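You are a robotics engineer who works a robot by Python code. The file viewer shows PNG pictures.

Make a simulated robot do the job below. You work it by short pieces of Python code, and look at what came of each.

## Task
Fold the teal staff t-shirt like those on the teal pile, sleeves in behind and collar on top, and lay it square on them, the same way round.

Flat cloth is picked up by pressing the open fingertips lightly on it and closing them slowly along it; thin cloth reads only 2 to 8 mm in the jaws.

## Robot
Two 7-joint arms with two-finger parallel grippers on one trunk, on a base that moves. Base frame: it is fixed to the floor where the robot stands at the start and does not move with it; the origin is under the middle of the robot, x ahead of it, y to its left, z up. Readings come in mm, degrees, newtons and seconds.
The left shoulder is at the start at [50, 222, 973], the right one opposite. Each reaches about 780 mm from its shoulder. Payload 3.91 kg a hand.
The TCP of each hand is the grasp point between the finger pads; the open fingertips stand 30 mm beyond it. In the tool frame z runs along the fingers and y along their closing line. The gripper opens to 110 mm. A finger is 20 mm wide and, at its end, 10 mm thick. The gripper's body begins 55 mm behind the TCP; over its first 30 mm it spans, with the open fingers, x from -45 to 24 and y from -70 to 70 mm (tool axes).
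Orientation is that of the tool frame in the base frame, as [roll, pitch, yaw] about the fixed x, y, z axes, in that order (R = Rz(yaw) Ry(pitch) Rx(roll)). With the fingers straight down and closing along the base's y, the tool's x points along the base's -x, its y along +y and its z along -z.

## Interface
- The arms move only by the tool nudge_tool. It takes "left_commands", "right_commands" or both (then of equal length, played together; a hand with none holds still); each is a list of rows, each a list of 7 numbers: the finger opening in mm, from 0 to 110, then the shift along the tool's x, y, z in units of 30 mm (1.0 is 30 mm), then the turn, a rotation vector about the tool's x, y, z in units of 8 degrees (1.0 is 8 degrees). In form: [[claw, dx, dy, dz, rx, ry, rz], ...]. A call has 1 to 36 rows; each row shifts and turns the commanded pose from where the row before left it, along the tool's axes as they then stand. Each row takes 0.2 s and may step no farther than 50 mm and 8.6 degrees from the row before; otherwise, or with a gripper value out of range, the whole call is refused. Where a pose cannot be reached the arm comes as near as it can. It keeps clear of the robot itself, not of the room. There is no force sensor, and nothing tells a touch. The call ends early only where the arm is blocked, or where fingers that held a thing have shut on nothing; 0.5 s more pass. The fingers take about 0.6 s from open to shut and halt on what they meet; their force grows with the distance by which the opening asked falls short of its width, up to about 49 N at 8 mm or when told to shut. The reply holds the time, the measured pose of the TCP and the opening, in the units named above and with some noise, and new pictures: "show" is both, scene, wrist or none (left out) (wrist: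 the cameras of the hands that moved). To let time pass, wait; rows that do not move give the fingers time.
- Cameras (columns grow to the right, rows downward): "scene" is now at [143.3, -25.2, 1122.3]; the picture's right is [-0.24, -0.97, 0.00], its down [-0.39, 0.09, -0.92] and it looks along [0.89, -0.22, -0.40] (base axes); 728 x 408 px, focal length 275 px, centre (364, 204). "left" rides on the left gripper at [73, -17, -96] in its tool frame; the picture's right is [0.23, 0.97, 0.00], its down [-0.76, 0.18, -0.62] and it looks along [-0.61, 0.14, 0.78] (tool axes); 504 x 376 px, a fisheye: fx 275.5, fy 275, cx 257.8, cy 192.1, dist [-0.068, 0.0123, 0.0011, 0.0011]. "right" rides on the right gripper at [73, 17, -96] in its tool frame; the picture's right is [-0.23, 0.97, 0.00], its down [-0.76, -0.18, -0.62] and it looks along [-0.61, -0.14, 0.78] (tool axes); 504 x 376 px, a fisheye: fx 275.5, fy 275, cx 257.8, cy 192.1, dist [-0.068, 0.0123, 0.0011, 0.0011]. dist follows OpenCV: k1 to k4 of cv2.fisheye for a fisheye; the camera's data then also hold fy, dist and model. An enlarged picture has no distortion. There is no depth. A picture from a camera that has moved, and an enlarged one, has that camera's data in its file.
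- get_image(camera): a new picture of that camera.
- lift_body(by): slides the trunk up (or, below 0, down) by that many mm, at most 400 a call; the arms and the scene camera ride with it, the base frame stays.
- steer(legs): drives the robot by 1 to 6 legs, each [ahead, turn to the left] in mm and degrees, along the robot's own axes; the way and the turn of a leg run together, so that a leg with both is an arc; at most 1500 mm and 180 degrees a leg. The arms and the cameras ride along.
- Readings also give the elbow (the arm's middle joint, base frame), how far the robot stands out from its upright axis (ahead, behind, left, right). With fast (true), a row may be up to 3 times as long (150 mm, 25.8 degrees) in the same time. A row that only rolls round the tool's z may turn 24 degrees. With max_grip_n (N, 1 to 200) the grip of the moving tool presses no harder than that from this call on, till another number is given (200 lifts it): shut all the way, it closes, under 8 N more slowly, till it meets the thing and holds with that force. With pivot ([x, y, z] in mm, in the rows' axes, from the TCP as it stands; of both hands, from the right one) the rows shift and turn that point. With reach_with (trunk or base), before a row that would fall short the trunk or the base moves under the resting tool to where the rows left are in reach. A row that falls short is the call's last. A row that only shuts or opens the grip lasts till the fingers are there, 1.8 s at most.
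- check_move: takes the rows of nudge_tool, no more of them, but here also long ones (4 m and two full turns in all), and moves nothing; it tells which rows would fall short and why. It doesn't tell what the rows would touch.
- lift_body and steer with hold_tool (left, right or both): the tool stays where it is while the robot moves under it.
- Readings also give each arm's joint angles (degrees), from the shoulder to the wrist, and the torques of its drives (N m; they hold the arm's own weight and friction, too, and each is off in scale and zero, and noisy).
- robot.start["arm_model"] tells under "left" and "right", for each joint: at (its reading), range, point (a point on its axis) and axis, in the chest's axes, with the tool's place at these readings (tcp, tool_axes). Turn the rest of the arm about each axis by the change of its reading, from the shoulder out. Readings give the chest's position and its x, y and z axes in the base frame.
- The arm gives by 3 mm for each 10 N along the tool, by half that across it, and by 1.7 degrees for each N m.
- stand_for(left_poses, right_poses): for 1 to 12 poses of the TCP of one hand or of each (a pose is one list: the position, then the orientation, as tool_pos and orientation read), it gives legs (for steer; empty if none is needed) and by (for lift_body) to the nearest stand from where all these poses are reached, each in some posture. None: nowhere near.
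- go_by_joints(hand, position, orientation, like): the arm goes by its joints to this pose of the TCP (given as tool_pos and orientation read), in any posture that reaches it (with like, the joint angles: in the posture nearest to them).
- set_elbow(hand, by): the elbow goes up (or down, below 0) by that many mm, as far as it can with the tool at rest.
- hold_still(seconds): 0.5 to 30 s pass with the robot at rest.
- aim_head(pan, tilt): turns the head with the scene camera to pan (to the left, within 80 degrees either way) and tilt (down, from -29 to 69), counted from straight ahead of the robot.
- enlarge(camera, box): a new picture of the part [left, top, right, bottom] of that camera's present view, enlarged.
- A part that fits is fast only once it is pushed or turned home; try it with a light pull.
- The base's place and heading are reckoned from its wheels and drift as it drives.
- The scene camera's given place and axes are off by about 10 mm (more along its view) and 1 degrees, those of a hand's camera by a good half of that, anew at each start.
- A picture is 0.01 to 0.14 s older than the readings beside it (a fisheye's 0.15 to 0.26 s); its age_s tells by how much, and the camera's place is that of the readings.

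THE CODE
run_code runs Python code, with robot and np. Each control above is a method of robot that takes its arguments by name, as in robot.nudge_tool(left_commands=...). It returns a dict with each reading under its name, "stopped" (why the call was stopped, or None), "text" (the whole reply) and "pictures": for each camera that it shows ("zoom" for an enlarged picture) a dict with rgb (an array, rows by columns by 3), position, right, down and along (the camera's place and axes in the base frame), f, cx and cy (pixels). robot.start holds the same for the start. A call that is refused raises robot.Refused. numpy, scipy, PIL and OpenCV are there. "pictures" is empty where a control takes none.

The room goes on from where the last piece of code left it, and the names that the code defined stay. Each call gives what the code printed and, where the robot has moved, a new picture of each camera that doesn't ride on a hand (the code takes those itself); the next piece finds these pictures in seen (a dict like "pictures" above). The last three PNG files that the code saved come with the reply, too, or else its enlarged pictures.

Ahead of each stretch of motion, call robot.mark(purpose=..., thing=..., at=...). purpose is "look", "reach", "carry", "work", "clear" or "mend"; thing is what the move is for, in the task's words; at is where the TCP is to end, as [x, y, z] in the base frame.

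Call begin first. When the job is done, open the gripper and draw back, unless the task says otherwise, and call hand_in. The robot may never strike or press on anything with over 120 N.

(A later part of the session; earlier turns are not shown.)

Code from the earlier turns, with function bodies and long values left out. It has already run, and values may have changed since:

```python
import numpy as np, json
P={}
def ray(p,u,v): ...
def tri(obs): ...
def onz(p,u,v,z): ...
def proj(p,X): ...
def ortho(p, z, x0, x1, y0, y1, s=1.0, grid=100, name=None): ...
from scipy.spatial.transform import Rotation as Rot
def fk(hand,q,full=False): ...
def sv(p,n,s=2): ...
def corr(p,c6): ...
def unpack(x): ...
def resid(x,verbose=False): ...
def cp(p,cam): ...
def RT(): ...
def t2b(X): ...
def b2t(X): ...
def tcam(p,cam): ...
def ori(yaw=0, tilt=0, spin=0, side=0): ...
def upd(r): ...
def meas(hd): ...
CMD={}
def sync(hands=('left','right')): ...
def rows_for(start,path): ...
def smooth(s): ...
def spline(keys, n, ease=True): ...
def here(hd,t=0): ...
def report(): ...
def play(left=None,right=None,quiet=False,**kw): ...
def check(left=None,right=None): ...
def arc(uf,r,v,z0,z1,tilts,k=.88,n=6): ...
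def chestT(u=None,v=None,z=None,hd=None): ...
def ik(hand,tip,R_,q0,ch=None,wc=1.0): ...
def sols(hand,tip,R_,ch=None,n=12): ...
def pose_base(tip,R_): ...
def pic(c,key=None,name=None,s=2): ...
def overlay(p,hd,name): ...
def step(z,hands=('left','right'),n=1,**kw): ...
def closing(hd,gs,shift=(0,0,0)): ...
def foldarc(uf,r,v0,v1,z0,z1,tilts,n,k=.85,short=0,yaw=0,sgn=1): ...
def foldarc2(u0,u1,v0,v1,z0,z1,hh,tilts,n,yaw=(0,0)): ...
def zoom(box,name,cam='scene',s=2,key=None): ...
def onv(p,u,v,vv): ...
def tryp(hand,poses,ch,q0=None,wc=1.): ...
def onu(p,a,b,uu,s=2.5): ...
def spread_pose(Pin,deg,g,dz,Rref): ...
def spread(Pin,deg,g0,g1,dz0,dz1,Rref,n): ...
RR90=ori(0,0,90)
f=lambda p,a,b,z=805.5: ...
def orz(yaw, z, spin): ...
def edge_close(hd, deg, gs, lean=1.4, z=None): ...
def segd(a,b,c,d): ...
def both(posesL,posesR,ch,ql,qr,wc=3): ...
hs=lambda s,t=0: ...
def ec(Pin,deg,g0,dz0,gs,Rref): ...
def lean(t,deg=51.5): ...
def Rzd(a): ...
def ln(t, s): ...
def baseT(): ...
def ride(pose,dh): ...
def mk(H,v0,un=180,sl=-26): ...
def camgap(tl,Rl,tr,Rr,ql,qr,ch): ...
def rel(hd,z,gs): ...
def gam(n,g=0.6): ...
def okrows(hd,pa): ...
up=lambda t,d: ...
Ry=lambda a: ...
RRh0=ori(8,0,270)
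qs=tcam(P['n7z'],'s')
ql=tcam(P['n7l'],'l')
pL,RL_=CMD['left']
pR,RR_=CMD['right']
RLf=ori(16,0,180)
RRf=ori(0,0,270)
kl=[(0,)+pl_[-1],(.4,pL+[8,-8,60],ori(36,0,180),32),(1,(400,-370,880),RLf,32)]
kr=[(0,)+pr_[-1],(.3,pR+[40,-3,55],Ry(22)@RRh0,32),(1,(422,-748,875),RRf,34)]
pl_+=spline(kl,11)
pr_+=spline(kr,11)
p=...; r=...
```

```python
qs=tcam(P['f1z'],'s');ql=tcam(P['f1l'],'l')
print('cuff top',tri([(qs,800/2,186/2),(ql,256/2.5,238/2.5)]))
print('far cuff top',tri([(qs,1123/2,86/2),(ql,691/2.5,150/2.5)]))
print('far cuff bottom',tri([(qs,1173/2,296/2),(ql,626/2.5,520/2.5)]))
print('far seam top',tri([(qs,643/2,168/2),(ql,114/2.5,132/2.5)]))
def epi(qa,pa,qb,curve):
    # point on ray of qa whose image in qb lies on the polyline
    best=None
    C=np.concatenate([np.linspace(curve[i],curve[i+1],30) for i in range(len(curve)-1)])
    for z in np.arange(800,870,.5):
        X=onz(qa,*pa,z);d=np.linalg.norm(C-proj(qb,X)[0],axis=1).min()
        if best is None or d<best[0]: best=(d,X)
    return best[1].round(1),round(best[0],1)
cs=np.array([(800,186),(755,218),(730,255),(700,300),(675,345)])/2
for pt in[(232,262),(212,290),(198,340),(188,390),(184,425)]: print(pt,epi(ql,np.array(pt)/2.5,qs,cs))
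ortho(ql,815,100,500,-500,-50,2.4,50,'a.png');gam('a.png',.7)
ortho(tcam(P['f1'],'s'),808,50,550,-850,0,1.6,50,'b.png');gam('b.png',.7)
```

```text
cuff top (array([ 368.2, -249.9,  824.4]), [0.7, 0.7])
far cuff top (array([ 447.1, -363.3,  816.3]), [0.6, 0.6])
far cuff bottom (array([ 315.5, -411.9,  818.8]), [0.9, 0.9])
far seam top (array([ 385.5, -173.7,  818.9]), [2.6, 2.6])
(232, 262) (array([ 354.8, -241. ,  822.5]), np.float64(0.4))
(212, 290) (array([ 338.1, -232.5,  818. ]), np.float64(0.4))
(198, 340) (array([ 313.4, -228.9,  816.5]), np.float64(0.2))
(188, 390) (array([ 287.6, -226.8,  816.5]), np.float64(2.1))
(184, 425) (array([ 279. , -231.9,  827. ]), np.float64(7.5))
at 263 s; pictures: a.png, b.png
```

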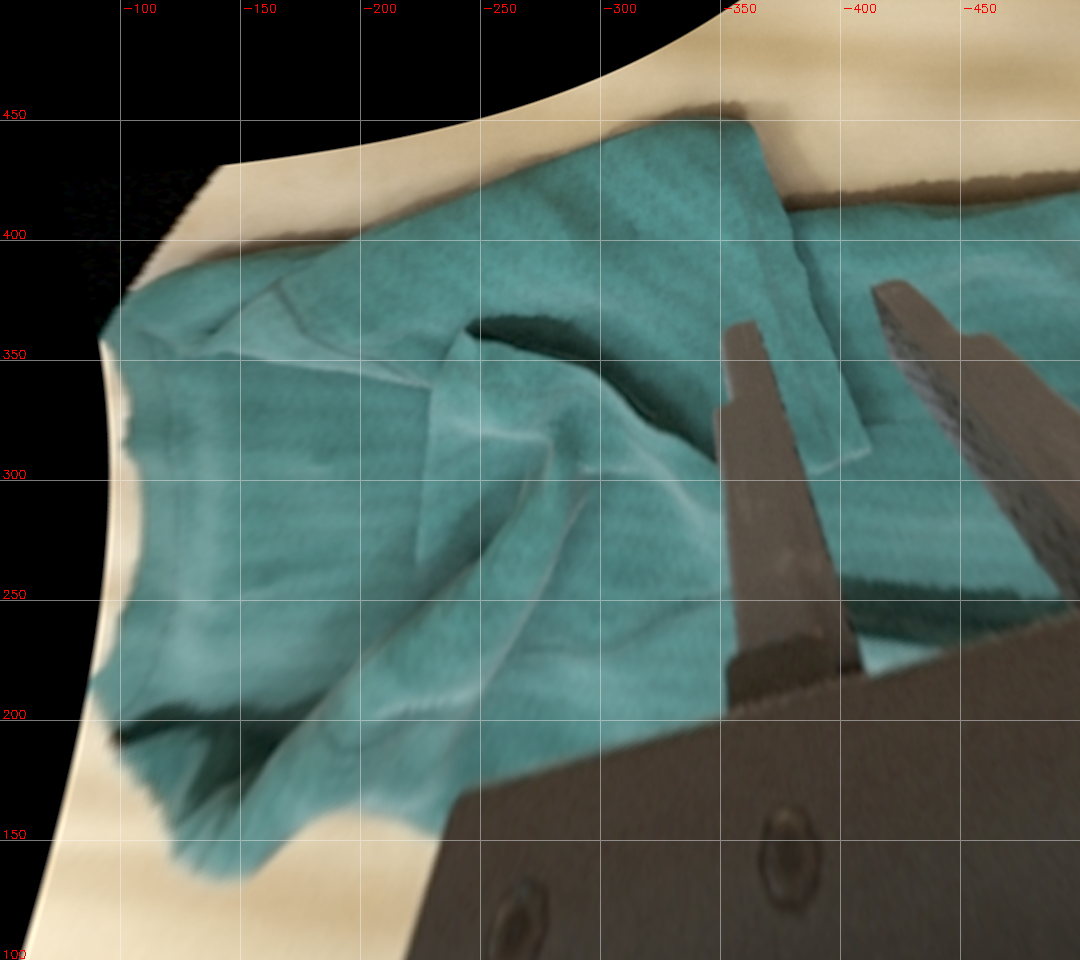

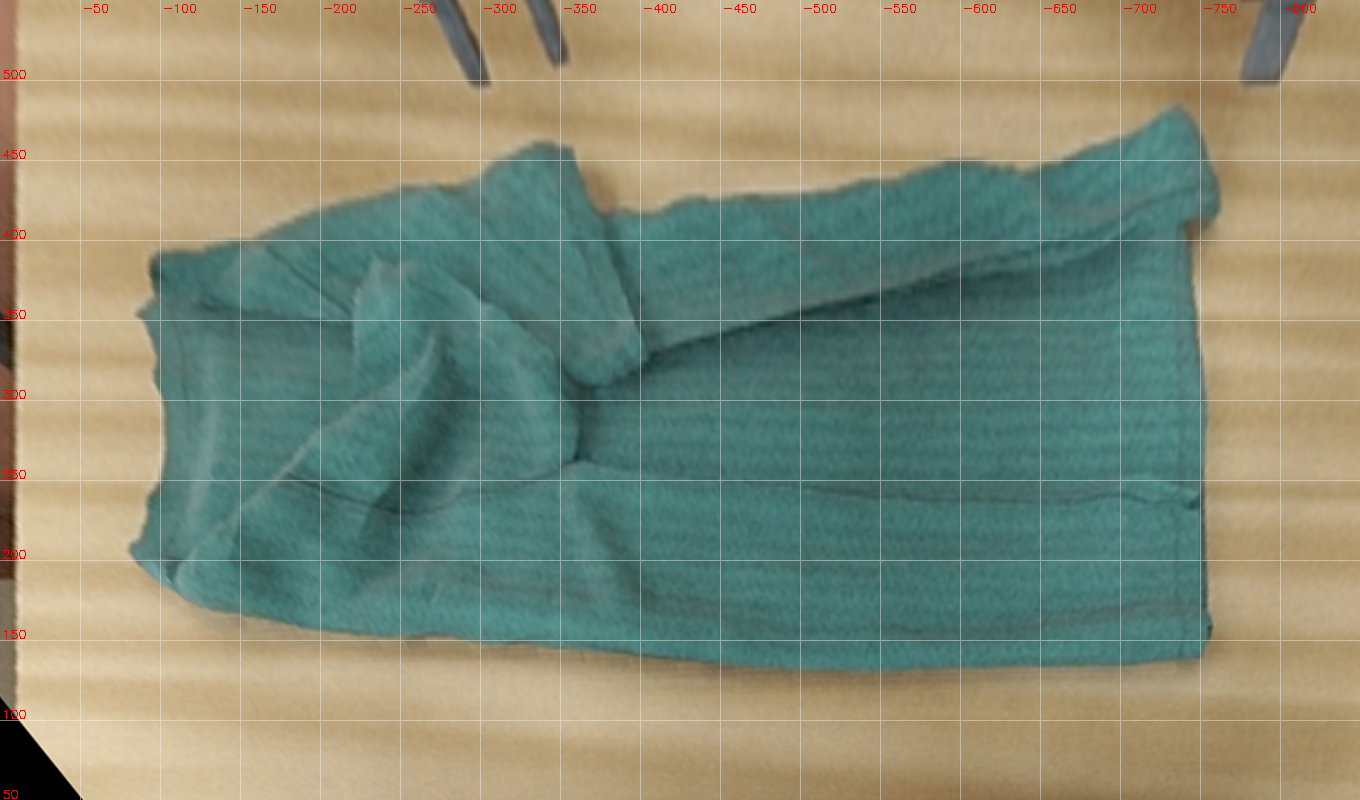

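```python
Rx=lambda a:Rot.from_euler('x',a,degrees=True).as_matrix()   # + : fingers point to +v
Rsp=Rzd(-8)@Rx(-28)@RR90;print(Rsp.round(2))
tryp('left',[((225,-128,850),Rsp),((190,-125,808),Rsp)],chestT())
kl=[here('left'),(.6,(270,-170,905),Rzd(-28)@Rx(-18)@RR90,14),(1,(226,-130,850),Rsp,6)]
pl_=spline(kl,15);print(okrows('left',pl_))
r=check(pl_)
if 'every row' in r['text']:
    robot.mark(purpose='mend',thing='teal staff t-shirt, near shoulder',at=pose_base(*pl_[-1][:2])[0])
    r=play(pl_)
    if r['stopped']: sync()
    pl=pic('left','s1l','a.png',2.5);gam('a.png',.7)
    overlay(pl,'left','b.png');gam('b.png',.7)
    ortho(tcam(pl,'l'),806,100,400,-300,-30,3,50,'c.png');gam('c.png',.7)
```

```text
[[ 0.12  0.99 -0.07]
 [ 0.87 -0.14 -0.46]
 [-0.47 -0.   -0.88]]
   left [ 225 -128  850] [ 77.  74. -85.  71. -63.  88.  76.] err 0.0 m 27 elb [ -44.  -62. 1087.]
   left [ 190 -125  808] [ 62.  79. -77.  77. -64.  82.  74.] err 0.0 m 33 elb [ -73.  -55. 1076.]
(np.float64(33.2), np.float64(6.8))
every row is in reach
left tip [ 225.9 -129.7  850.1] err [-0.1  0.3  0.1] 0.3 grip 6.8 q [83.7, 73.7, -94.2, 71.6, -60.9, 86.0, 75.8] tq [9.1, 0.71, 5.79, 0.13, 0.36, 0.11, 0.02] elb [ -42.  -62. 1095.]
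right tip [ 421.1 -749.   874.5] err [-0.9 -1.  -0.5] 0.4 grip 33.5 q [88.4, 19.0, -89.3, 45.4, -91.5, 89.0, 117.0] tq [15.86, 0.11, 5.23, -0.31, -0.02, 0.03, -0.1] elb [ 155. -861. 1100.]
t 266.8 stopped None chest [-187.  -566.3 1107.7] head [0.0, 55.1] heading 0.7
at 267 s; pictures: scene, a.png, b.png, c.png
```

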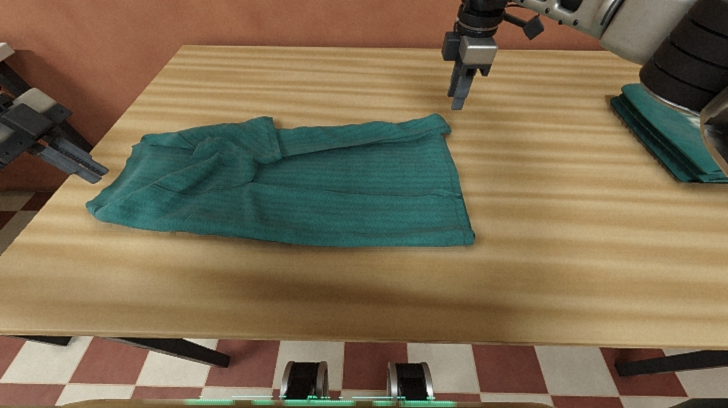

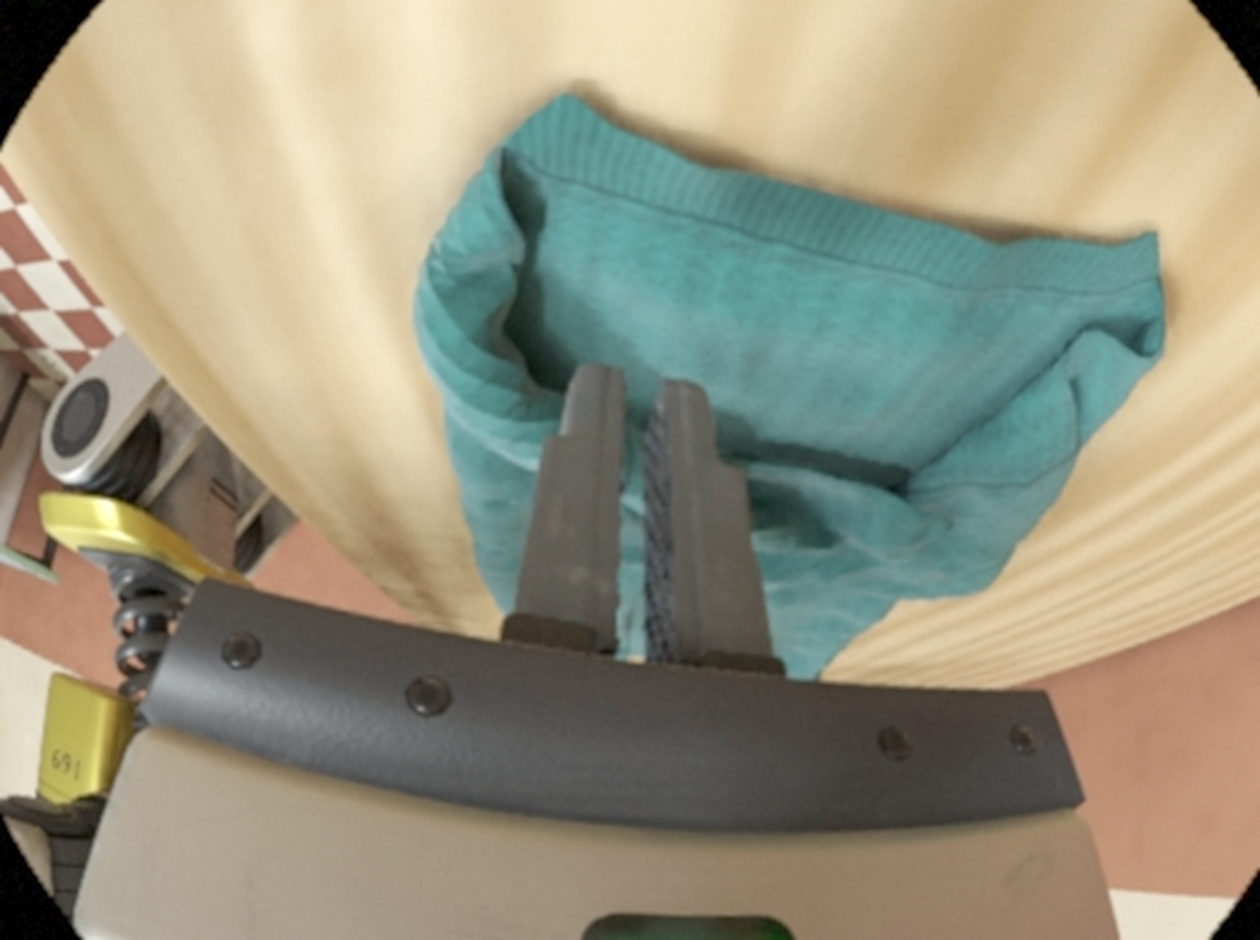

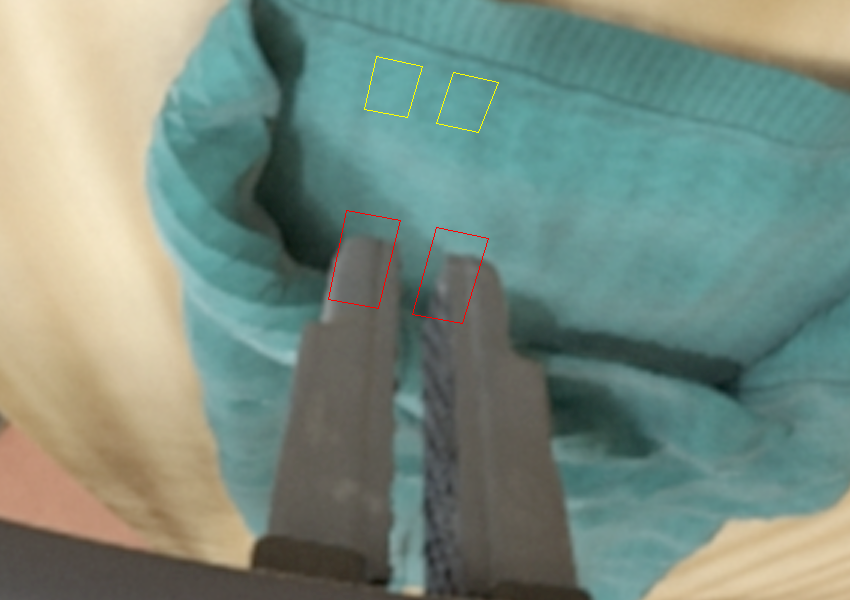

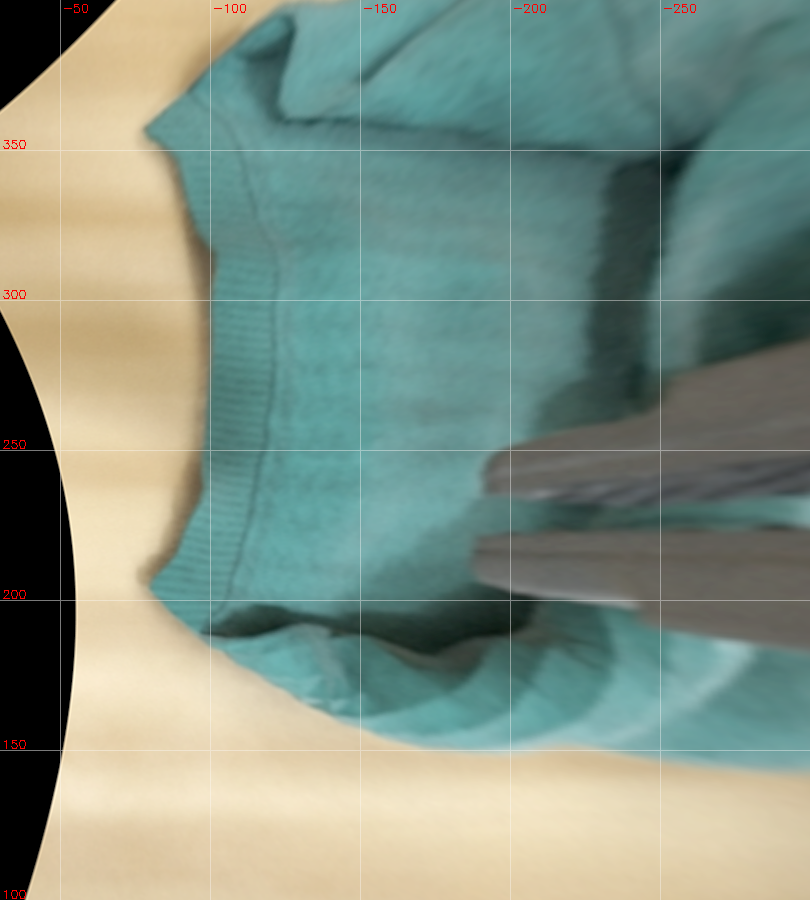

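```python
def pinsp(Pin,R_,g,dz,sgn):
    # sgn: the outer finger lies along sgn*tool y; it is dz higher than the pinning one
    y=R_[:,1]*sgn;a=np.arcsin(dz/(g+10));ax=np.cross(y,[0,0,1.]);ax/=np.linalg.norm(ax)
    Q=Rot.from_rotvec(ax*a).as_matrix();return (np.array(Pin,float)+Q@y*(g/2+5),Q@R_,g)
Pin=np.array([231,-140,807.0])
t0=pinsp(Pin,Rsp,7,0.5,-1)
pl_=spline([here('left'),(1,)+t0],5)
robot.mark(purpose='mend',thing='teal staff t-shirt, near shoulder',at=pose_base(*t0[:2])[0])
r=play(pl_)
pl_=[pinsp(Pin,Rsp,g,d,-1) for g,d in[(15,1.0),(23,1.3),(31,1.5),(39,1.5),(47,1.5),(55,1.5),(62,1.5),(68,1.5)]]
r=play(pl_)
pl=pic('left','s2l','a.png',2.5);gam('a.png',.7)
zoom([50,110,270,260],'b.png',s=2,key='s2z');gam('b.png')
```

```text
left tip [ 222.4 -138.9  807.6] err [-0.2 -0.1  0.3] 0.3 grip 6.8 q [81.7, 71.4, -99.7, 70.8, -59.1, 80.3, 74.3] tq [8.65, 1.52, 5.62, -0.11, 0.33, 0.02, -0.09] elb [ -32.  -66. 1088.]
right tip [ 421.  -749.   874.6] err [-1.  -1.  -0.4] 0.4 grip 33.5 q [88.4, 19.0, -89.3, 45.4, -91.5, 89.0, 117.0] tq [16.12, 0.68, 5.22, -0.3, -0.03, -0.04, -0.12] elb [ 155. -861. 1100.]
t 268.2 stopped None chest [-187.  -566.3 1107.4] head [0.0, 55.1] heading 0.7
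left tip [ 192.7 -134.6  807.8] err [0.3 0.  0.1] 0.3 grip 68.0 q [81.1, 77.7, -99.5, 78.1, -59.9, 78.8, 74.7] tq [7.76, 1.96, 5.66, 0.6, 0.27, 0.08, -0.03] elb [ -63.  -56. 1091.]
right tip [ 421.  -749.   874.5] err [-1.  -1.  -0.5] 0.4 grip 33.5 q [88.4, 19.0, -89.3, 45.4, -91.5, 89.0, 117.0] tq [16.0, 0.59, 5.31, -0.11, -0.07, 0.0, -0.07] elb [ 155. -861. 1100.]
t 270.1 stopped None chest [-187.  -566.3 1107.4] head [0.0, 55.1] heading 0.7
at 270 s; pictures: scene, a.png, b.png
```

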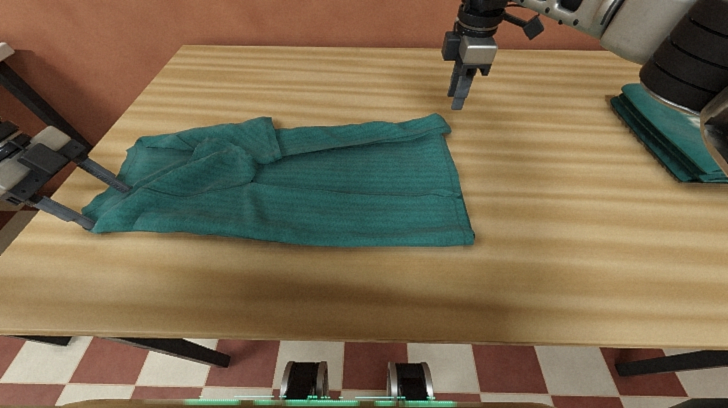

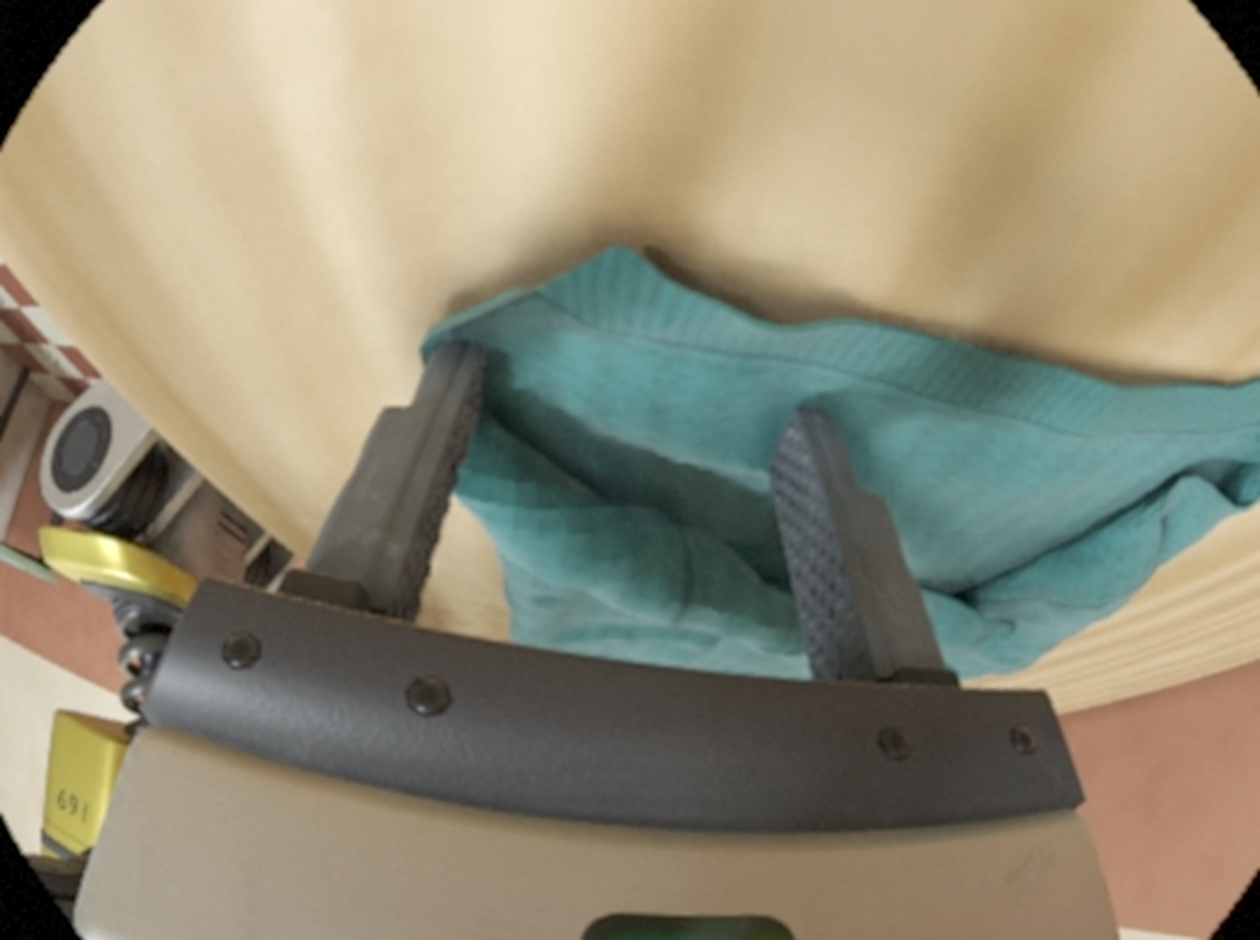

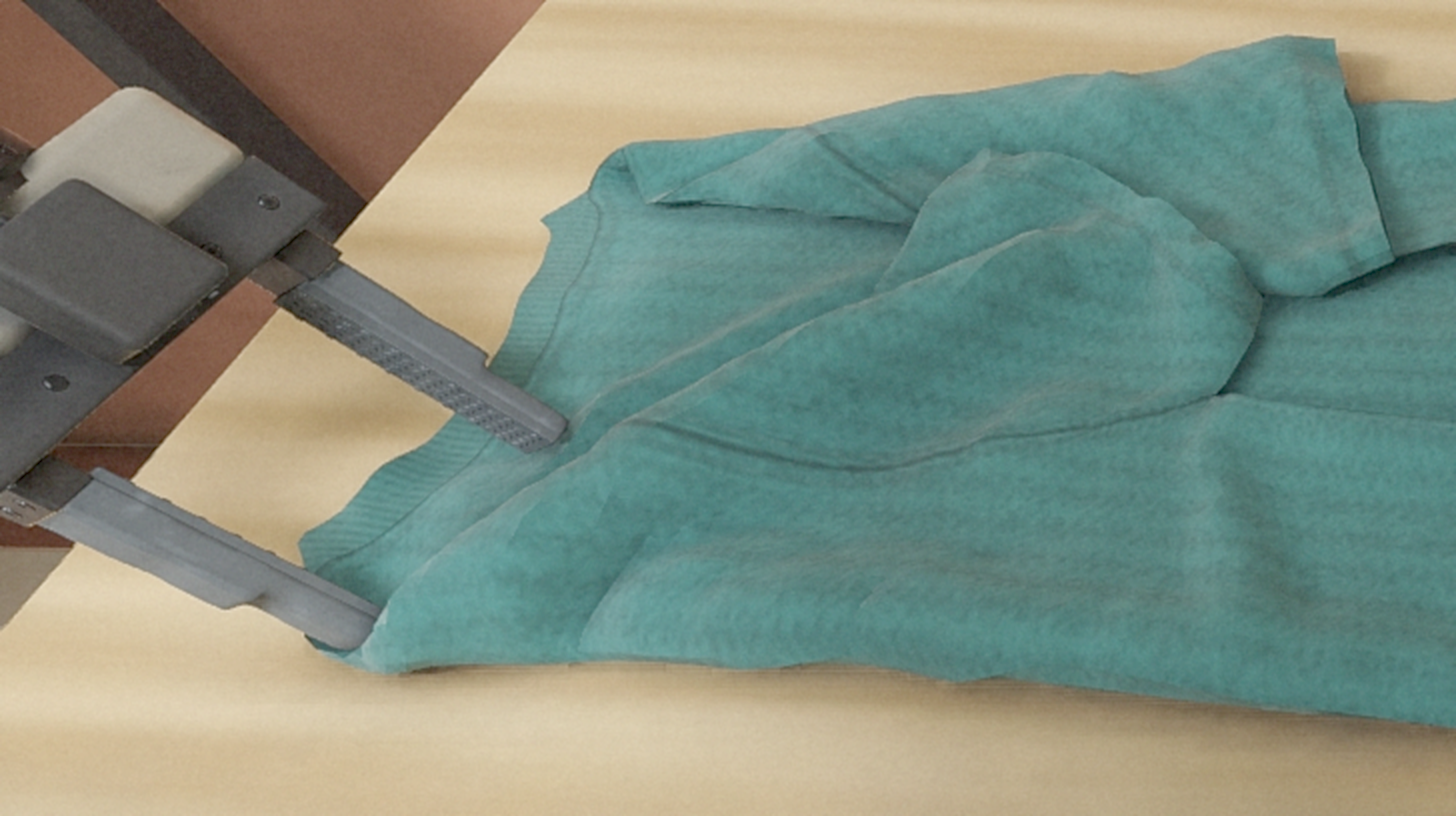

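```python
Pin=np.array([231,-140,804.6])
pl_=[pinsp(Pin,Rsp,g,d,-1) for g,d in[(68,3.2),(74,3.0),(80,2.8),(86,2.6)]]
robot.mark(purpose='mend',thing='teal staff t-shirt, near shoulder',at=pose_base(*pl_[-1][:2])[0])
r=play(pl_)
pl=pic('left','s3l','a.png',2.5);gam('a.png',.7)
zoom([50,110,270,260],'b.png',s=2,key='s3z');gam('b.png')
ortho(tcam(pl,'l'),806,100,400,-300,-30,3,50,'c.png');gam('c.png',.7)
```

```text
left tip [ 183.7 -133.5  807.2] err [ 0.2 -0.1  1.3] 0.3 grip 86.0 q [80.7, 78.9, -99.5, 79.2, -60.0, 79.1, 74.2] tq [6.42, 2.0, 4.69, 0.38, 0.04, 0.21, 0.05] elb [ -69.  -54. 1092.]
right tip [ 421.  -749.2  874.4] err [-1.  -1.2 -0.6] 0.4 grip 33.5 q [88.4, 19.0, -89.3, 45.3, -91.5, 89.0, 117.0] tq [15.87, 0.94, 5.49, -0.07, -0.03, 0.01, -0.09] elb [ 155. -861. 1100.]
t 271.2 stopped None chest [-187.1 -566.5 1107.4] head [0.0, 55.1] heading 0.7
at 271 s; pictures: scene, a.png, b.png, c.png
```

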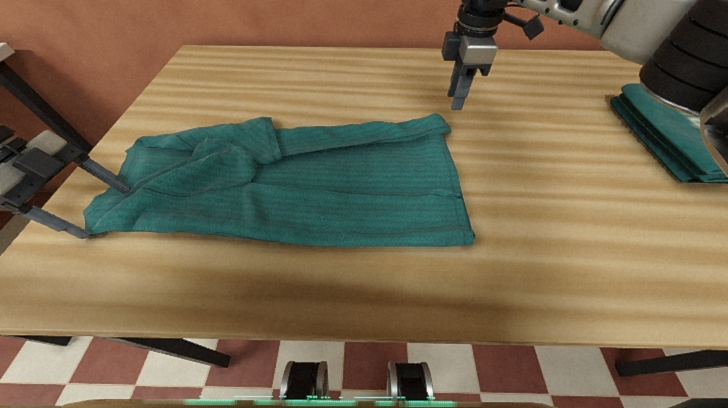

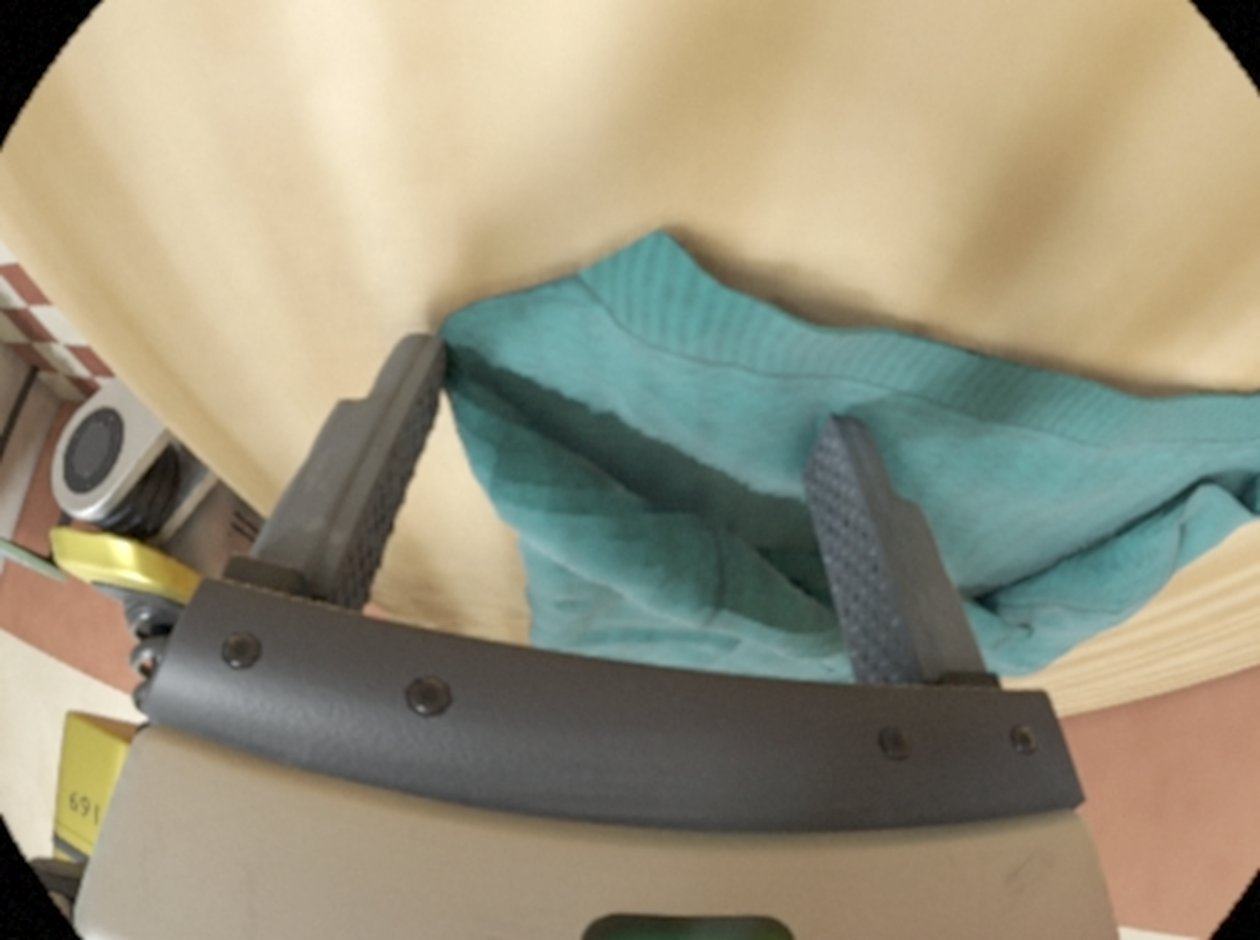

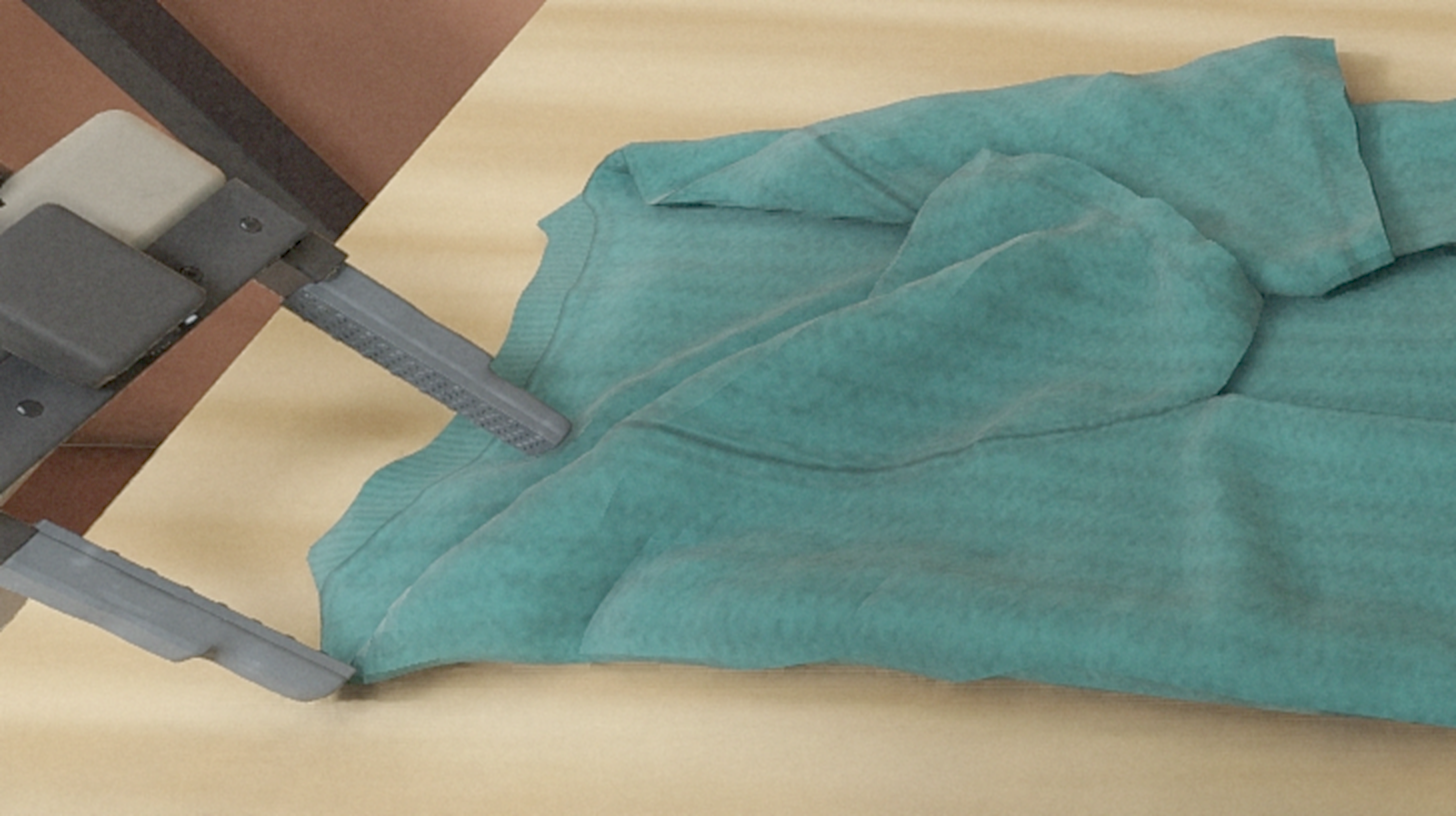

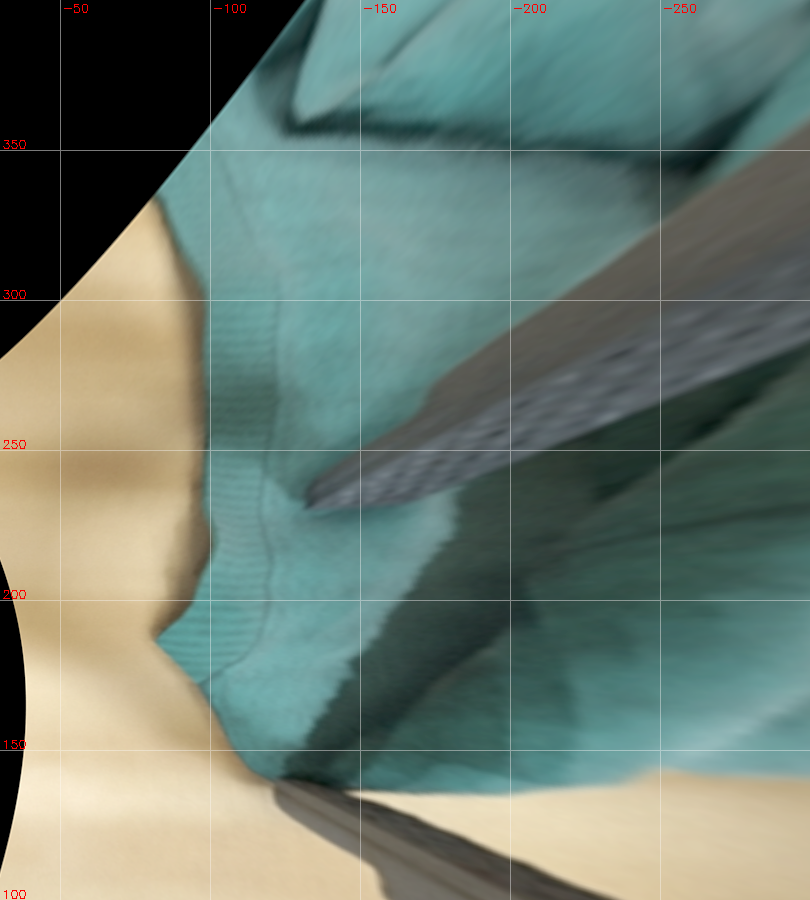

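```python
pL,RL_=CMD['left'];RLf=ori(60,0,180)
kl=[here('left'),(.25,pL+[0,22,42],Rsp,80),(.65,(340,-260,900),Rzd(-20)@Rx(-12)@RR90,45),(1,(432,-354,855),RLf,30)]
pl_=spline(kl,16);print(okrows('left',pl_))
r=check(pl_+[(np.array([433,-355,801.]),RLf,30)])
if 'every row' in r['text']:
    robot.mark(purpose='reach',thing='teal staff t-shirt, far cuff',at=pose_base(*pl_[-1][:2])[0])
    r=play(pl_)
    if r['stopped']: sync()
    pl=pic('left','f2l');overlay(pl,'left','a.png');gam('a.png',.7)
    zoom([400,100,470,150],'b.png',s=1.5,key='f2z');gam('b.png')
    pr=pic('right','f2r');ortho(tcam(pr,'r'),812,350,500,-800,-650,5,25,'c.png');gam('c.png',.7)
```

```text
(np.float64(57.3), np.float64(3.9))
every row is in reach
Traceback (most recent call last):
  File "code107", line 7, in <module>
    r=play(pl_)
  File "code11", line 46, in play
    r=upd(robot.nudge_tool(**a,**kw))
          ~~~~~~~~~~~~~~~~^^^^^^^^^^
Refused: row 8 steps farther than a row can; nothing moved
at 271 s; pictures: scene
```

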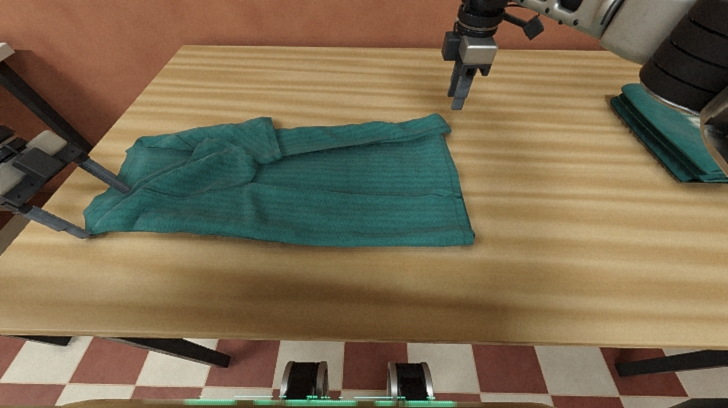

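```python
kl=[here('left'),(.2,pL+[0,22,42],Rsp,80),(.68,(340,-260,900),Rzd(-20)@Rx(-12)@RR90,45),(1,(432,-354,855),RLf,30)]
pl_=spline(kl,19);print(okrows('left',pl_))
robot.mark(purpose='reach',thing='teal staff t-shirt, far cuff',at=pose_base(*pl_[-1][:2])[0])
r=play(pl_)
if r['stopped']: sync()
pl=pic('left','f2l');overlay(pl,'left','a.png');gam('a.png',.7)
zoom([400,100,470,150],'b.png',s=1.5,key='f2z');gam('b.png')
pr=pic('right','f2r');ortho(tcam(pr,'r'),812,350,500,-800,-650,5,25,'c.png');gam('c.png',.7)
```

```text
(np.float64(40.7), np.float64(2.9))
left tip [ 431.7 -353.8  854.8] err [-0.3  0.2 -0.2] 0.3 grip 31.0 q [89.1, 13.7, -98.6, 32.0, -83.0, 85.0, 77.2] tq [16.51, -0.34, 3.24, -0.48, -0.09, -0.11, -0.08] elb [ 153. -288. 1099.]
right tip [ 421.  -748.9  874.6] err [-1.  -0.9 -0.4] 0.4 grip 33.5 q [88.6, 19.0, -89.6, 45.4, -91.3, 89.0, 117.0] tq [15.6, 0.76, 4.96, -0.24, -0.02, -0.03, -0.15] elb [ 155. -861. 1100.]
t 275.6 stopped None chest [-187.  -566.2 1106.6] head [0.0, 55.1] heading 0.7
at 276 s; pictures: scene, a.png, b.png, c.png
```

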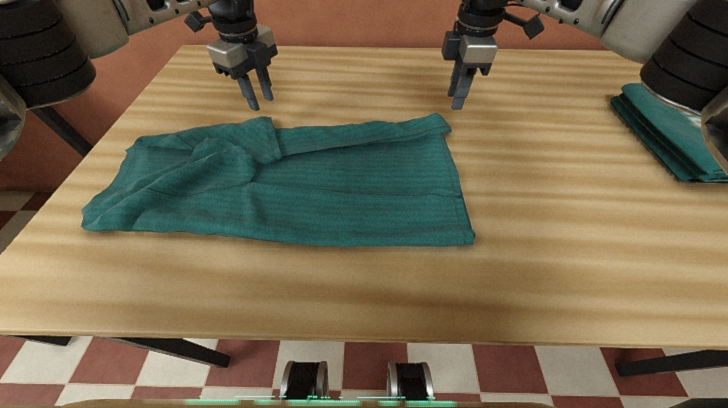

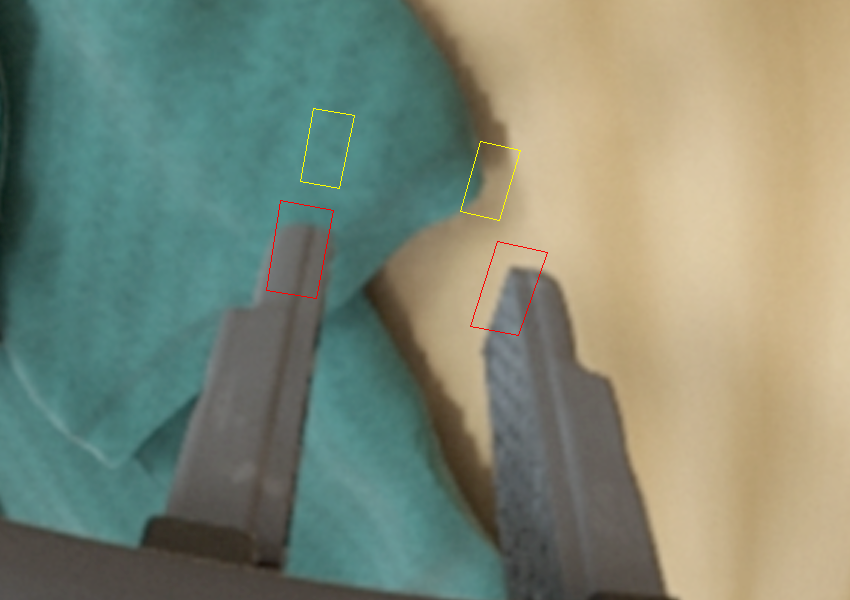

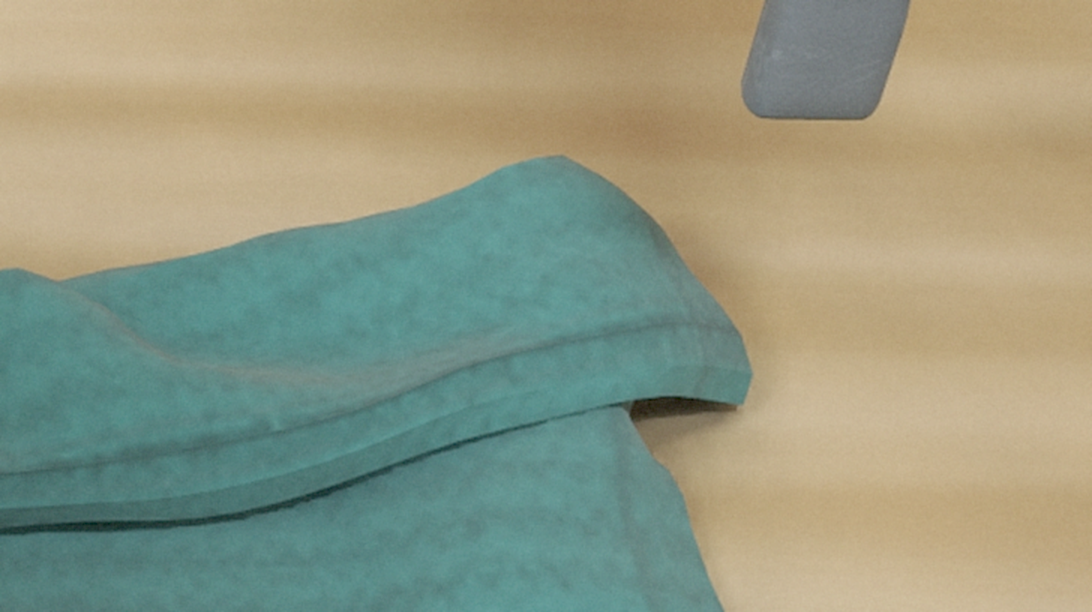

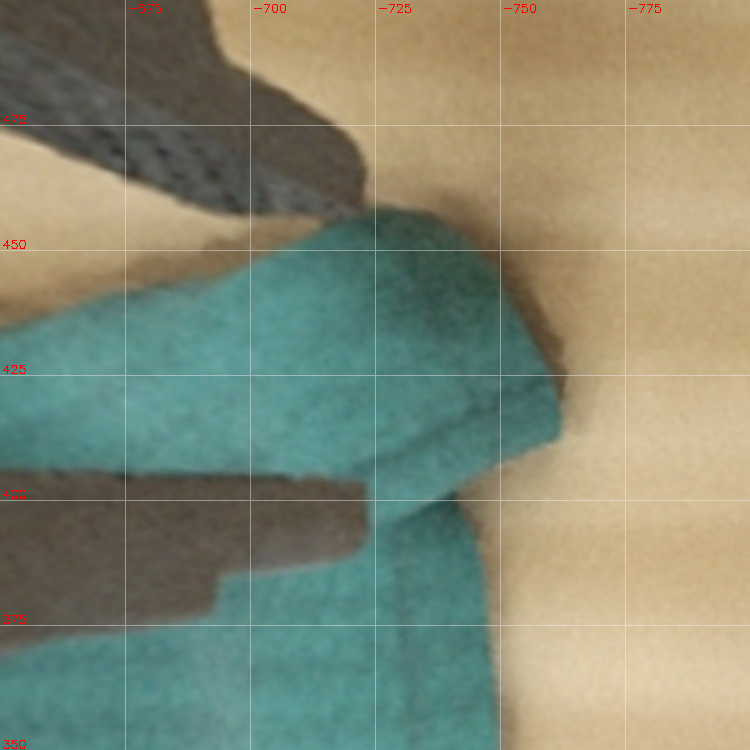

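```python
PinL=np.array([419,-346.5,801.5]);PinR=np.array([434,-743,801.8]);RRf=ori(40,0,270)
tl=spread_pose(PinL,-30,30,-0.5,RLf);tr=spread_pose(PinR,220,31,-0.5,RRf)
pl_=spline([here('left'),(.6,)+up(tl,25),(1,)+tl],10);pr_=spline([here('right'),(.6,)+up(tr,32),(1,)+tr],10)
print(okrows('left',pl_),okrows('right',pr_))
r=check(pl_,pr_)
if 'every row' in r['text'] and okrows('right',pr_)[1]<8.6:
    robot.mark(purpose='reach',thing='teal staff t-shirt, far cuff and hem corner',at=pose_base(*tl[:2])[0])
    r=play(pl_,pr_)
    pl=pic('left','f3l');pr=pic('right','f3r')
    overlay(pl,'left','a.png');overlay(pr,'right','b.png');gam('a.png',.7);gam('b.png',.7)
    zoom([400,95,480,150],'c.png',s=1.5);gam('c.png')
```

```text
(np.float64(6.9), np.float64(0.1)) (np.float64(9.2), np.float64(8.3))
every row is in reach
left tip [ 435.6 -356.1  803.1] err [-0.7  0.4  1.9] 0.1 grip 31.0 q [83.0, 6.6, -98.7, 18.1, -83.3, 81.1, 70.7] tq [15.17, -0.53, 1.79, -0.36, -0.04, -0.02, -0.08] elb [ 155. -325. 1068.]
right tip [ 417.3 -756.4  803.5] err [-1.  -0.3  2. ] 0.0 grip 30.2 q [81.6, 19.8, -90.7, 44.8, -92.8, 81.2, 76.0] tq [13.54, 0.37, 4.74, -0.52, -0.27, -0.15, -0.16] elb [ 151. -866. 1065.]
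t 277.8 stopped None chest [-187.6 -566.4 1106.8] head [0.0, 55.1] heading 0.7
at 278 s; pictures: scene, a.png, b.png, c.png
```

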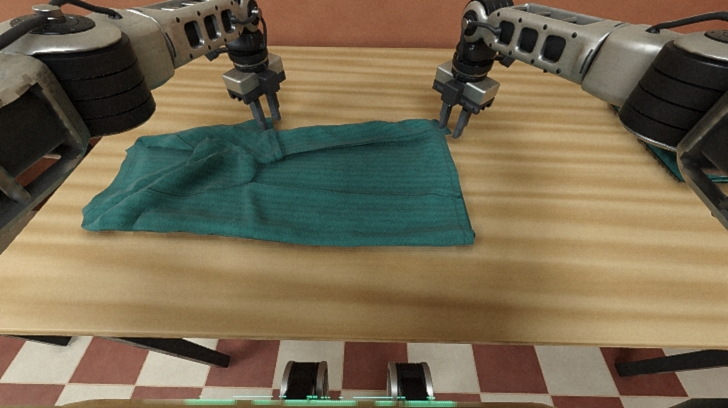

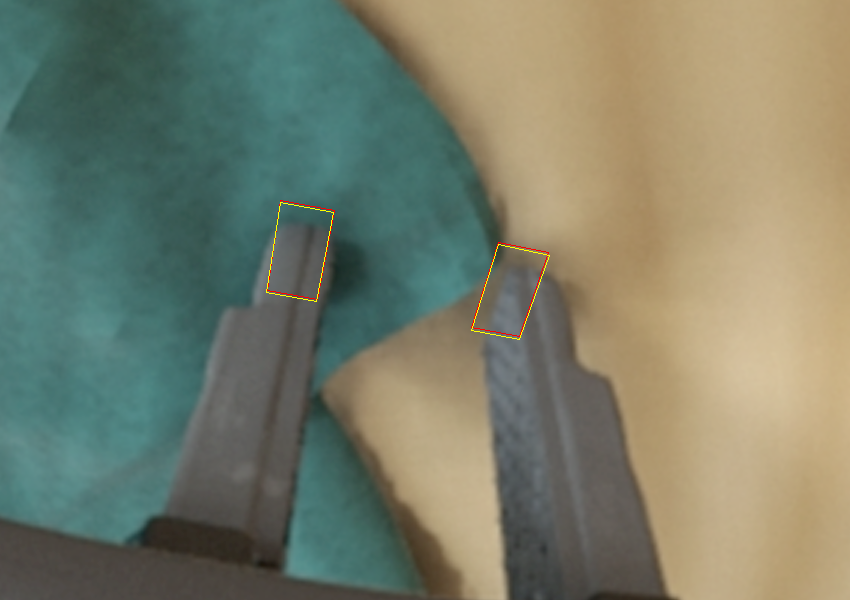

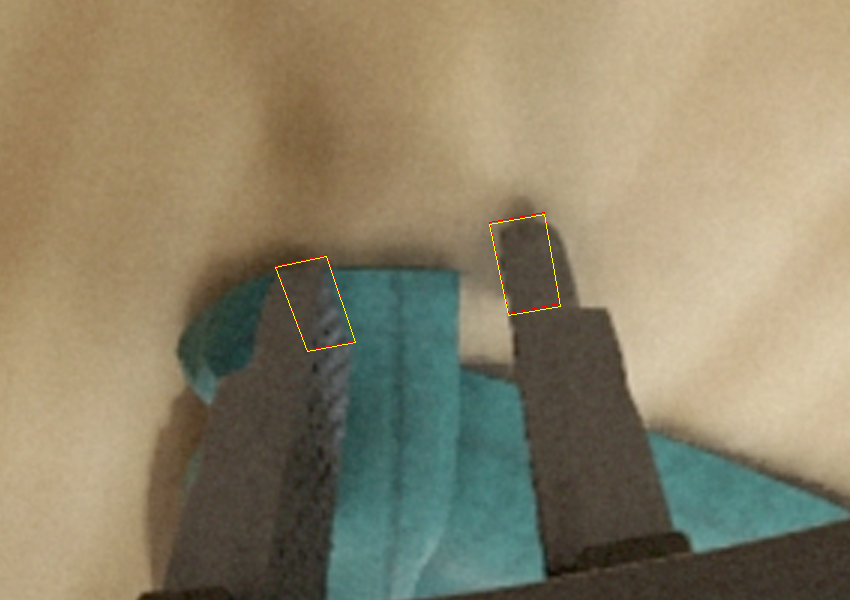

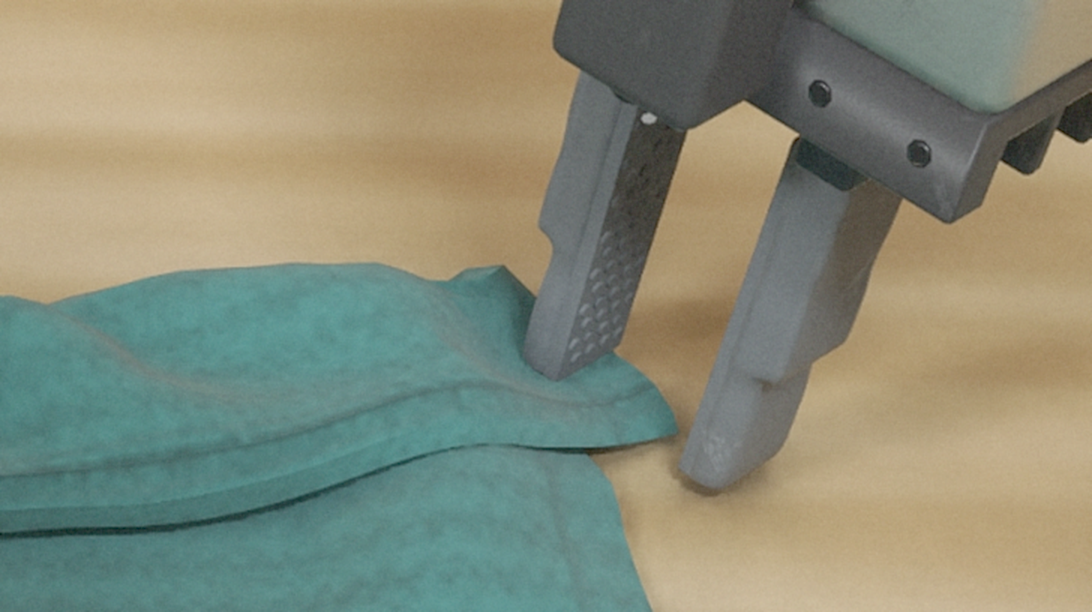

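```python
PinL[2]=802.0;PinR[2]=802.4
pl_=ec(PinL,-30,30,-1.2,[30,26,22,18,15,12,8,0,0],RLf)
pr_=ec(PinR,220,31,-1.4,[30,26,22,18,15,12,8,0,0],RRf)
robot.mark(purpose='mend',thing='teal staff t-shirt, far side',at=pose_base(*pl_[-1][:2])[0])
r=play(pl_,pr_)
pl_=spline([here('left'),(1,CMD['left'][0]+[18,8,35],Ry(-10)@ori(66,0,180),0)],4);pr_=spline([here('right'),(1,CMD['right'][0]+[10,0,38],Ry(-6)@ori(34,0,270),0)],4)
r=play(pl_,pr_)
pl=pic('left','f4l');pr=pic('right','f4r')
overlay(pl,'left','a.png');overlay(pr,'right','b.png');gam('a.png',.7);gam('b.png',.7)
zoom([180,70,500,220],'c.png',s=2);gam('c.png')
```

```text
left tip [ 426.3 -350.5  802.7] err [ 0.4 -0.   1. ] 0.2 grip 2.5 q [83.6, 11.4, -99.2, 27.3, -84.1, 81.2, 75.0] tq [15.22, 0.36, 2.37, -0.58, -0.16, 0.02, -0.08] elb [ 152. -300. 1072.]
right tip [ 426.7 -749.   803.4] err [-1.2 -0.9  1.3] 0.2 grip 1.4 q [81.3, 17.6, -90.2, 41.1, -92.7, 80.0, 74.6] tq [13.97, 0.08, 4.18, 0.2, -0.02, -0.21, -0.09] elb [ 154. -855. 1064.]
t 279.8 stopped None chest [-187.5 -566.4 1108.1] head [0.0, 55.1] heading 0.7
left tip [ 443.7 -342.4  836.8] err [-0.3  0.1  0. ] 0.3 grip 2.5 q [88.3, 23.5, -99.8, 49.8, -88.8, 71.9, 92.5] tq [16.4, -0.01, 4.71, -0.29, -0.21, -0.19, -0.04] elb [ 139. -239. 1096.]
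right tip [ 436.6 -748.4  840.1] err [-1.3 -0.3 -0.1] 0.4 grip 1.4 q [85.0, 20.4, -90.3, 48.0, -94.7, 80.0, 84.6] tq [16.17, 0.03, 5.62, -0.52, -0.04, -0.07, -0.16] elb [ 152. -869. 1083.]
t 281.1 stopped None chest [-186.9 -566.3 1108. ] head [0.0, 55.1] heading 0.7
at 281 s; pictures: scene, a.png, b.png, c.png
```

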